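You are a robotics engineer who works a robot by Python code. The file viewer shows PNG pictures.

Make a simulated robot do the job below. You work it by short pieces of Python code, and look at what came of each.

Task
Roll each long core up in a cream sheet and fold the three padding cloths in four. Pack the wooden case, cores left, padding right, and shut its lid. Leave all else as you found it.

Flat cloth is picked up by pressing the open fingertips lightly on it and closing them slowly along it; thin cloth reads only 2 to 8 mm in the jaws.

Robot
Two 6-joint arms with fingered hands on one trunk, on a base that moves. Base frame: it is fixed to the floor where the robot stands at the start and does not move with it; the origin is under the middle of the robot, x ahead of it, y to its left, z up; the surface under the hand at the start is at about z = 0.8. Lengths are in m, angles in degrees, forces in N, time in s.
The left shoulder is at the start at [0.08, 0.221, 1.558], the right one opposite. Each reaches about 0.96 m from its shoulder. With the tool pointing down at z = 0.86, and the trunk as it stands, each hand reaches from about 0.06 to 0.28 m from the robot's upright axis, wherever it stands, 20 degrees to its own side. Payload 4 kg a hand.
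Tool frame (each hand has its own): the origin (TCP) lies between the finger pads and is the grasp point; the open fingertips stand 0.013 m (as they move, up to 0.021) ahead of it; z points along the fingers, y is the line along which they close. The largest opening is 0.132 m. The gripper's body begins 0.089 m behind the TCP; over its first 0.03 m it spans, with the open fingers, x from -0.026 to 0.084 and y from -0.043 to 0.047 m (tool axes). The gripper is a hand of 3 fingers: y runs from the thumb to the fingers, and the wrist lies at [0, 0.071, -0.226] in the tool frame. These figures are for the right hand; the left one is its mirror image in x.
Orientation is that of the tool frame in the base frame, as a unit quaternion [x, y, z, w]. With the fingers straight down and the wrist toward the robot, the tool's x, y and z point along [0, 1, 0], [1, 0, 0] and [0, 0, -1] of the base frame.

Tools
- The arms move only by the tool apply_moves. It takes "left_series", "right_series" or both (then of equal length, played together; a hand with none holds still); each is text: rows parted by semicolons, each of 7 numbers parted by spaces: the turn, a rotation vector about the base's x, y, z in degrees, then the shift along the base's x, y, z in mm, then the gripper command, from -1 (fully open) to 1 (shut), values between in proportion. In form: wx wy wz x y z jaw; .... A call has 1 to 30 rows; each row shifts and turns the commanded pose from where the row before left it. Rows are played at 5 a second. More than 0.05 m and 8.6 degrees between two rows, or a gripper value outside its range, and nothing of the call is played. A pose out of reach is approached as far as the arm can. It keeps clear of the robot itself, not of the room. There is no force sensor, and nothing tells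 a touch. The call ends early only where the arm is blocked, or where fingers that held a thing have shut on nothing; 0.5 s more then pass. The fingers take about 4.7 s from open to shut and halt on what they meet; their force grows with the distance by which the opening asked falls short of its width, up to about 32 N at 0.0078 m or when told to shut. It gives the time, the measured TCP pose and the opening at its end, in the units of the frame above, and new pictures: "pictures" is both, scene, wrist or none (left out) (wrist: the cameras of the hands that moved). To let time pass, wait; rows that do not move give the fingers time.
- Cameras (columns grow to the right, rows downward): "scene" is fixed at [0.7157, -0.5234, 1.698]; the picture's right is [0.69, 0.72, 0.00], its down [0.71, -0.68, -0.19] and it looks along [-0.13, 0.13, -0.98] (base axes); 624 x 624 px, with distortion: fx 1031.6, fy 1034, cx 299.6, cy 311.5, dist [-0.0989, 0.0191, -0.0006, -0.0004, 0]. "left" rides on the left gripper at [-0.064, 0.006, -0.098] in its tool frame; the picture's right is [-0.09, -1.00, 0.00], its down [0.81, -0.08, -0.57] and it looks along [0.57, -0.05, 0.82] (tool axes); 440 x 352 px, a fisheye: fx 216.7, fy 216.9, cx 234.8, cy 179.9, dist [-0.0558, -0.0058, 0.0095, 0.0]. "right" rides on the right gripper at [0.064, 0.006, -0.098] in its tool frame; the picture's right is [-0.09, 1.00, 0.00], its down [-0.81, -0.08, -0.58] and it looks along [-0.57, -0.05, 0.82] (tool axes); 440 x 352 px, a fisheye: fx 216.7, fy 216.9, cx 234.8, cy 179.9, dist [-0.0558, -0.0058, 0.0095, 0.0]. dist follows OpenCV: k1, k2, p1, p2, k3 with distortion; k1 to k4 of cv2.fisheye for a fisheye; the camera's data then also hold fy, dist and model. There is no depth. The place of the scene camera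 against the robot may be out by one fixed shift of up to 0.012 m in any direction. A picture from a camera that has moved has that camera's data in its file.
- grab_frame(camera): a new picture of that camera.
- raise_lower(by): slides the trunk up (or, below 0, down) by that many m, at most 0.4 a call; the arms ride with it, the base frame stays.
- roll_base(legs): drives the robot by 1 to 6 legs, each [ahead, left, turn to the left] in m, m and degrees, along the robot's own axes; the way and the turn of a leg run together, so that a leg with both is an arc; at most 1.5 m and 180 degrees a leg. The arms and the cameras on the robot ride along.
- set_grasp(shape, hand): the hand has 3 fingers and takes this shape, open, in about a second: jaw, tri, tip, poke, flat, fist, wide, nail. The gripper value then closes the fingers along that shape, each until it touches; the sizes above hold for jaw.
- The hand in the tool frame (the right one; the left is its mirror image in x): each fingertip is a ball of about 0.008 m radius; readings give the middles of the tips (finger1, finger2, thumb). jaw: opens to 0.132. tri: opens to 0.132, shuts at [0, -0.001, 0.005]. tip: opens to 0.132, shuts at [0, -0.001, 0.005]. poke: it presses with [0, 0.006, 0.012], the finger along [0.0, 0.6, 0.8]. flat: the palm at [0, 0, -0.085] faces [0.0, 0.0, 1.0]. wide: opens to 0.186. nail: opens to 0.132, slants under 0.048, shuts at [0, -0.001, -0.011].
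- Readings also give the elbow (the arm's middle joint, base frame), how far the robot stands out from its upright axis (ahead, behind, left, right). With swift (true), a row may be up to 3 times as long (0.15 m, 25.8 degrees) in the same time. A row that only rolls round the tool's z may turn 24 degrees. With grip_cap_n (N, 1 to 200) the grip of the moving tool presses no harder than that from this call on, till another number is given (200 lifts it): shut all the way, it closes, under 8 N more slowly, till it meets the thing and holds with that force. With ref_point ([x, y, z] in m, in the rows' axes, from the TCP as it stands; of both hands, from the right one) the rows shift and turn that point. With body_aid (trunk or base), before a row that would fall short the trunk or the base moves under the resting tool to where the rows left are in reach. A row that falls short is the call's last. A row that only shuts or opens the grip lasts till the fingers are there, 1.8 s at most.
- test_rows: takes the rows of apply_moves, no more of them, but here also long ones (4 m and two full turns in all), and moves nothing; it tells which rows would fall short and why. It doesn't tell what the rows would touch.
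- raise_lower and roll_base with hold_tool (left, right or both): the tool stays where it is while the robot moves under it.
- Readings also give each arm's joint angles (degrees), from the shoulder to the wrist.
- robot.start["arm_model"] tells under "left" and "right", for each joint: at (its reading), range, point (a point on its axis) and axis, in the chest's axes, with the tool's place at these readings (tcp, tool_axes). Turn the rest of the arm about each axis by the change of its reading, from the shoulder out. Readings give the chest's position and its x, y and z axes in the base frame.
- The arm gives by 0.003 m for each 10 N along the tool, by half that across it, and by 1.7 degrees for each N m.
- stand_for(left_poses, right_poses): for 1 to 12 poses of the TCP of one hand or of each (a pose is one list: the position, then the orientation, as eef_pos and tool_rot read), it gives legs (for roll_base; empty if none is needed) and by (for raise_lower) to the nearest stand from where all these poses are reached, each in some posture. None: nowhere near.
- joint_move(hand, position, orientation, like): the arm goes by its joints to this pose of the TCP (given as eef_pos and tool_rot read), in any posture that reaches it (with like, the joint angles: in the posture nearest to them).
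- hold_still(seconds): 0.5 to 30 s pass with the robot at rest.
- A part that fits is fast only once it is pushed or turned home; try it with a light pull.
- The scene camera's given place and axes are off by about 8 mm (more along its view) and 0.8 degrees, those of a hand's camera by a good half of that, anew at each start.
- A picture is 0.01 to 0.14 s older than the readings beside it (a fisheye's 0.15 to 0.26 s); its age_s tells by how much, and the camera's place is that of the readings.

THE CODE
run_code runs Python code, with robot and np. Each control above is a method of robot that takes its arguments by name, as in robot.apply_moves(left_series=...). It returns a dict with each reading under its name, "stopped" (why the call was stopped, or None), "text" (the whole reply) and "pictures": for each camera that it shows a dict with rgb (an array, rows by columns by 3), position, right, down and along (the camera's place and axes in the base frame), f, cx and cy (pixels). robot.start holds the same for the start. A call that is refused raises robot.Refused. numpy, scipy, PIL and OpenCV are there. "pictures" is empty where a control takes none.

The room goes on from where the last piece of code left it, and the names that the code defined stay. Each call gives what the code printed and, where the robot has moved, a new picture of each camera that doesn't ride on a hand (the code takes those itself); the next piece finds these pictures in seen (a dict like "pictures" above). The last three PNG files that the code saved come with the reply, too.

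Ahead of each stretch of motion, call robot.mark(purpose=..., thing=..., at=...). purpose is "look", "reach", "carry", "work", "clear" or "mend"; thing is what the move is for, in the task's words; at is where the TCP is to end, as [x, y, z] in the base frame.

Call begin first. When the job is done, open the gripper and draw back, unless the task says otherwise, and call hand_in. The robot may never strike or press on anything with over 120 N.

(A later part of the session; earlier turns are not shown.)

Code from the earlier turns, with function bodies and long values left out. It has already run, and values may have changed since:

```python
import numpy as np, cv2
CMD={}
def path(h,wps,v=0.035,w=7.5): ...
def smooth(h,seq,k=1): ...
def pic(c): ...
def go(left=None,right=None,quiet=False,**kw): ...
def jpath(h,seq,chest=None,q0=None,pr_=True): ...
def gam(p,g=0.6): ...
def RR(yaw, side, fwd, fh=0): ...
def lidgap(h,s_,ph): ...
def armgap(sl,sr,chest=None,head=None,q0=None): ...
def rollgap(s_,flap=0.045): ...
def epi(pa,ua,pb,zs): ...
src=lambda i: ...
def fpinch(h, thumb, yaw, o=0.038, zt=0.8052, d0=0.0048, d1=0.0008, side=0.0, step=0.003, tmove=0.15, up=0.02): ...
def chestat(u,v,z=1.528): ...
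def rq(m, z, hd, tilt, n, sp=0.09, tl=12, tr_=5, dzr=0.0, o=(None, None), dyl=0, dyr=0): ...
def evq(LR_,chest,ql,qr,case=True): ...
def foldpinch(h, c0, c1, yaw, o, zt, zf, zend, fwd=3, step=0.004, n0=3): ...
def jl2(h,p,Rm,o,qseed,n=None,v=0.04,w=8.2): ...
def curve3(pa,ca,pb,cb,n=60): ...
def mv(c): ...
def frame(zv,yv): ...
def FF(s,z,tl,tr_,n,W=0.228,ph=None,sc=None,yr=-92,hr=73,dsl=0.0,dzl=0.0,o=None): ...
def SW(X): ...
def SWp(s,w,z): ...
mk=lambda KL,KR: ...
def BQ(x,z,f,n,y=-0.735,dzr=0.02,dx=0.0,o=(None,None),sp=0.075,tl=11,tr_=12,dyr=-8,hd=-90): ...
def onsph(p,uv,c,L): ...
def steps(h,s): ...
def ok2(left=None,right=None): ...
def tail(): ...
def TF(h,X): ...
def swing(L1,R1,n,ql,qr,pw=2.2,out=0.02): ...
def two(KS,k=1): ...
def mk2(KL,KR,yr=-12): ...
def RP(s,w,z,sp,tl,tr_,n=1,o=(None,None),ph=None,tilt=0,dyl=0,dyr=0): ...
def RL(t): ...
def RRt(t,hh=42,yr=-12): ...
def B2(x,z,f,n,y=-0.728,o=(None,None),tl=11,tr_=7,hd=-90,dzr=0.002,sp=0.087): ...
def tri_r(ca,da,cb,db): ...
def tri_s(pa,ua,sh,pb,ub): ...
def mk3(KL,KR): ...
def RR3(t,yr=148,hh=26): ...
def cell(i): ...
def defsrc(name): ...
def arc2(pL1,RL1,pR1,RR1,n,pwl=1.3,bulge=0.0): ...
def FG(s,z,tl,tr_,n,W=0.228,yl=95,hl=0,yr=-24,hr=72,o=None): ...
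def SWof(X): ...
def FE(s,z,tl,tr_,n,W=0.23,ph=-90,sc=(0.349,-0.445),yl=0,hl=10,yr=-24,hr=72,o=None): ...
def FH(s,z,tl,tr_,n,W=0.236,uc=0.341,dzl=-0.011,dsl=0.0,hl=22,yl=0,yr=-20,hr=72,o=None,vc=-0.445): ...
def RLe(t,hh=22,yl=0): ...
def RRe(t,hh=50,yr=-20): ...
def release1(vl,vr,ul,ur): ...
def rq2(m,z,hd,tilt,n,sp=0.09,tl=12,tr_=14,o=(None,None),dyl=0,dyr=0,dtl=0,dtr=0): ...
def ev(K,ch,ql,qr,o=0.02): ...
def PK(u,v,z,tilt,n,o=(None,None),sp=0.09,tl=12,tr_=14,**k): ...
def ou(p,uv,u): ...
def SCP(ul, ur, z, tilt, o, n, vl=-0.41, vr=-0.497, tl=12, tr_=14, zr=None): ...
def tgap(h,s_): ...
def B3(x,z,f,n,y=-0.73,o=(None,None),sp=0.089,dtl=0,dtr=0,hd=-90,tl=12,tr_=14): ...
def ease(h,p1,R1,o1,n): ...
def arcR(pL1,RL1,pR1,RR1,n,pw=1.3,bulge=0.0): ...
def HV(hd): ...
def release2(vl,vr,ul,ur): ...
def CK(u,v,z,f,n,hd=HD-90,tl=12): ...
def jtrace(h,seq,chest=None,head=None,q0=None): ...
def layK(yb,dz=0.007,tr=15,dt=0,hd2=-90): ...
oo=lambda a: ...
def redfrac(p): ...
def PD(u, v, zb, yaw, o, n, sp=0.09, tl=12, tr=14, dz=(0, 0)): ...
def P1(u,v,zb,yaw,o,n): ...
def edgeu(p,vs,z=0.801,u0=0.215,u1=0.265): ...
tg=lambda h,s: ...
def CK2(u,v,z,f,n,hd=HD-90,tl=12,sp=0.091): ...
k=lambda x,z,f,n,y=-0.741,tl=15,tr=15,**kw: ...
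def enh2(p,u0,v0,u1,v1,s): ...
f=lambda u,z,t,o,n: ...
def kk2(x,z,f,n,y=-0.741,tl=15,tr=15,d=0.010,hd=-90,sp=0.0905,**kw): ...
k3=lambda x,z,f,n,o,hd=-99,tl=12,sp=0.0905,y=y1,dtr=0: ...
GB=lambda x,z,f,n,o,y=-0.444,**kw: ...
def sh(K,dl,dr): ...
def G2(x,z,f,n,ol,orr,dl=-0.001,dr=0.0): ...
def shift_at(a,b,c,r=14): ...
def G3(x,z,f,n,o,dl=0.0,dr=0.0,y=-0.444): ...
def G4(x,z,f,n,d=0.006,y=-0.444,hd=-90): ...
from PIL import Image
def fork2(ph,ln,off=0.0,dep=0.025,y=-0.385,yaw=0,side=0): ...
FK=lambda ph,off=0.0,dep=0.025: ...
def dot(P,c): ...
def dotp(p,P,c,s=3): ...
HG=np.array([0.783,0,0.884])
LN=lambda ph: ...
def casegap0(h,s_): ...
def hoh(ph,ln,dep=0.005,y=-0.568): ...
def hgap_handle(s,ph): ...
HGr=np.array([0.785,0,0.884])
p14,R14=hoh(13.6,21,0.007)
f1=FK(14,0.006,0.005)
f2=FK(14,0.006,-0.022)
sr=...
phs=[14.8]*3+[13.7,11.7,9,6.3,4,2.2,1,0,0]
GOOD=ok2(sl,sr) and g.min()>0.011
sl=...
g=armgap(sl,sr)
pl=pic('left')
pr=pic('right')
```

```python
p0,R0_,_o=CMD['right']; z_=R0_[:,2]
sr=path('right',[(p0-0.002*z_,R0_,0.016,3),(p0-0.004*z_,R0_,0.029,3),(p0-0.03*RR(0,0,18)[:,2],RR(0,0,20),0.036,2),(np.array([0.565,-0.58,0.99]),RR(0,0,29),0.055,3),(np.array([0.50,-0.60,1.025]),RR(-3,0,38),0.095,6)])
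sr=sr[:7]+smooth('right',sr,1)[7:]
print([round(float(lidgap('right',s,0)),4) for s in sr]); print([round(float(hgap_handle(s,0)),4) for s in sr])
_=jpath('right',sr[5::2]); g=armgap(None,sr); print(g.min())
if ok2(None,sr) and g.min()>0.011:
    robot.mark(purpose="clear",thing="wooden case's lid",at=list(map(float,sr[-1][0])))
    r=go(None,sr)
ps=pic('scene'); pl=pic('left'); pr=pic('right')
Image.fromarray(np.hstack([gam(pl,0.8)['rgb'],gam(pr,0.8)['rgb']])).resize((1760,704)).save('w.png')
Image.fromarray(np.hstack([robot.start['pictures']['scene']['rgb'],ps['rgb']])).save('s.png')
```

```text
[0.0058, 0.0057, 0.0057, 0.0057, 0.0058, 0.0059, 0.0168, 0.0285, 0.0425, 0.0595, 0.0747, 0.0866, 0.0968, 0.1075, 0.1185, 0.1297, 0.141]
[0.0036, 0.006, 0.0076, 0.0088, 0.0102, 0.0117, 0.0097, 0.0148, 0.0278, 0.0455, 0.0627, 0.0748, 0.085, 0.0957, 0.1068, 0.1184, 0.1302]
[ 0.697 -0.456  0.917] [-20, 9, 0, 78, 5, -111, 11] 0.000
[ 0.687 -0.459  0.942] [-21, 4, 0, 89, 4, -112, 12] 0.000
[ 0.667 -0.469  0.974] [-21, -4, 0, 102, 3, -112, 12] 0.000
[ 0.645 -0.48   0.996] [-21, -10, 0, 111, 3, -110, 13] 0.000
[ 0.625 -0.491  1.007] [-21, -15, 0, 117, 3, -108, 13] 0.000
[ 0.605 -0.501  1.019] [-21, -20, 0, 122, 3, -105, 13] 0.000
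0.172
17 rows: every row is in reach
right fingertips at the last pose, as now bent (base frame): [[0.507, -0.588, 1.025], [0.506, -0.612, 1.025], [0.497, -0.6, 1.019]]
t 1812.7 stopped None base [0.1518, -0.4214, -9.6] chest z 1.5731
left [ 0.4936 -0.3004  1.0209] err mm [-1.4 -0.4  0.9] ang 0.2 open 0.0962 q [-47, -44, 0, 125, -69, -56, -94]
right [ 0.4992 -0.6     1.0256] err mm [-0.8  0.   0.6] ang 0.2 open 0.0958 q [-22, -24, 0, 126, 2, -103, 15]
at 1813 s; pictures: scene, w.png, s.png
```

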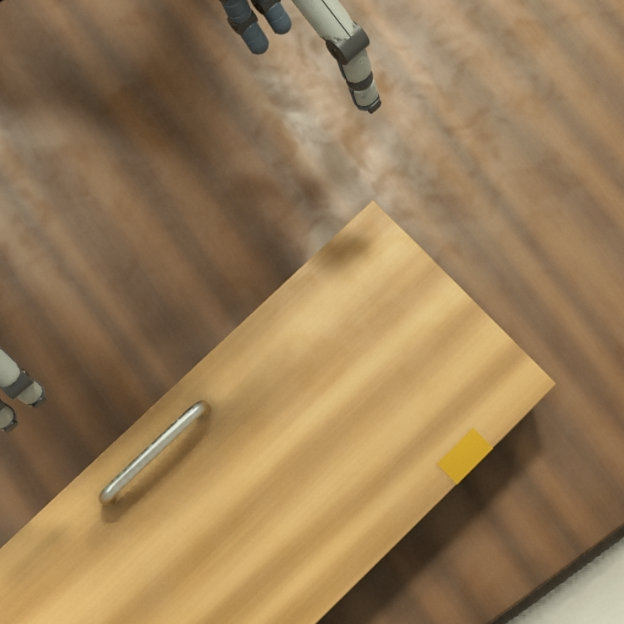

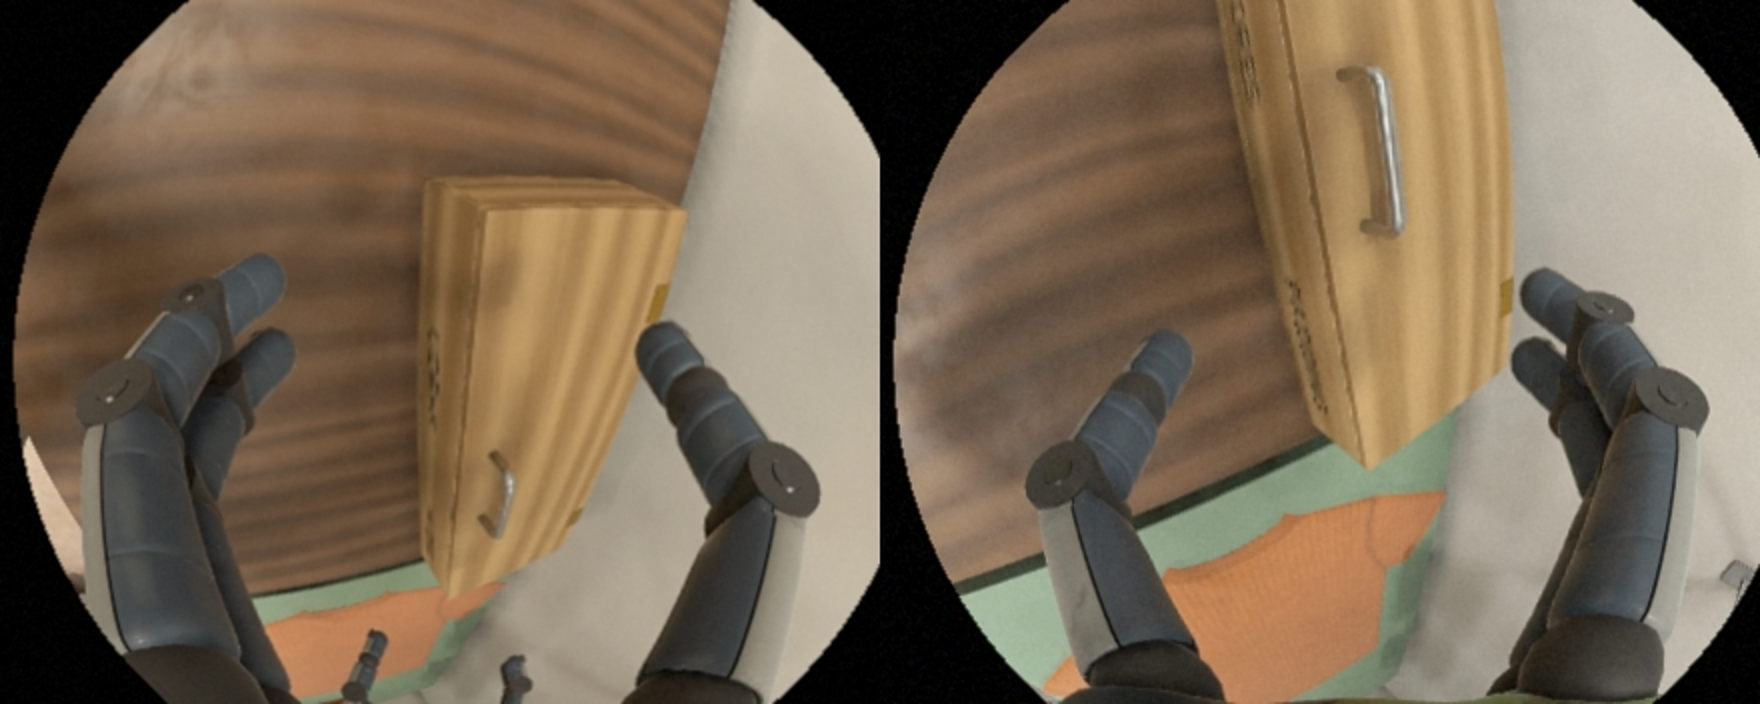

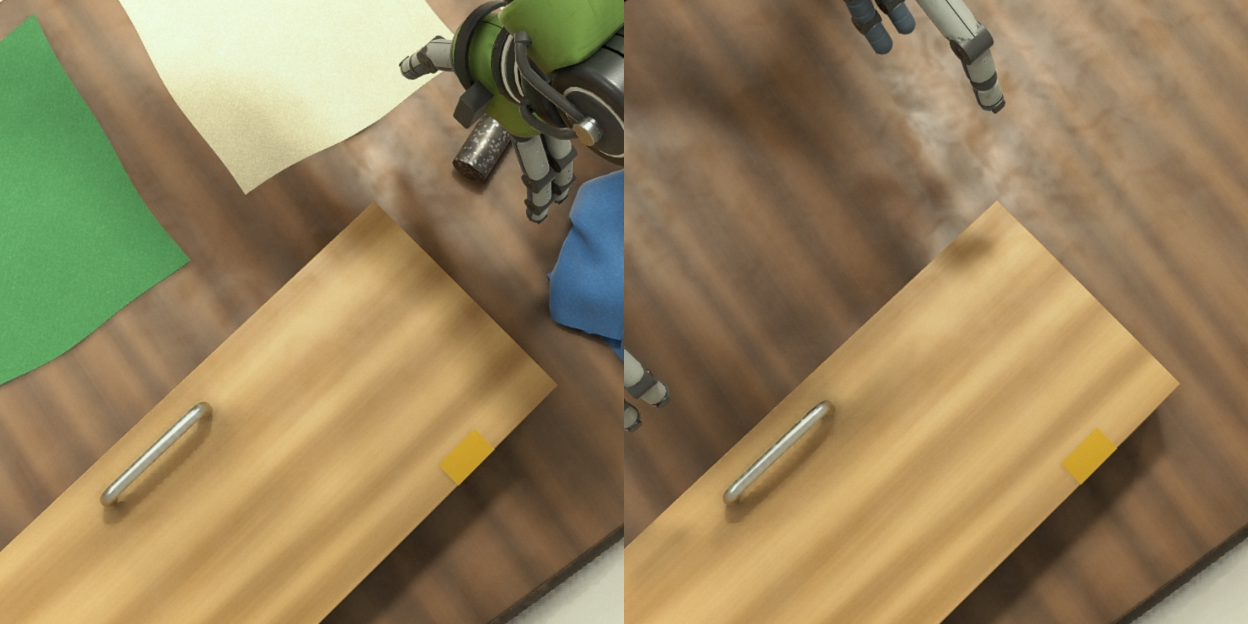

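Request:
hand_in()

```text
Handed in.
```

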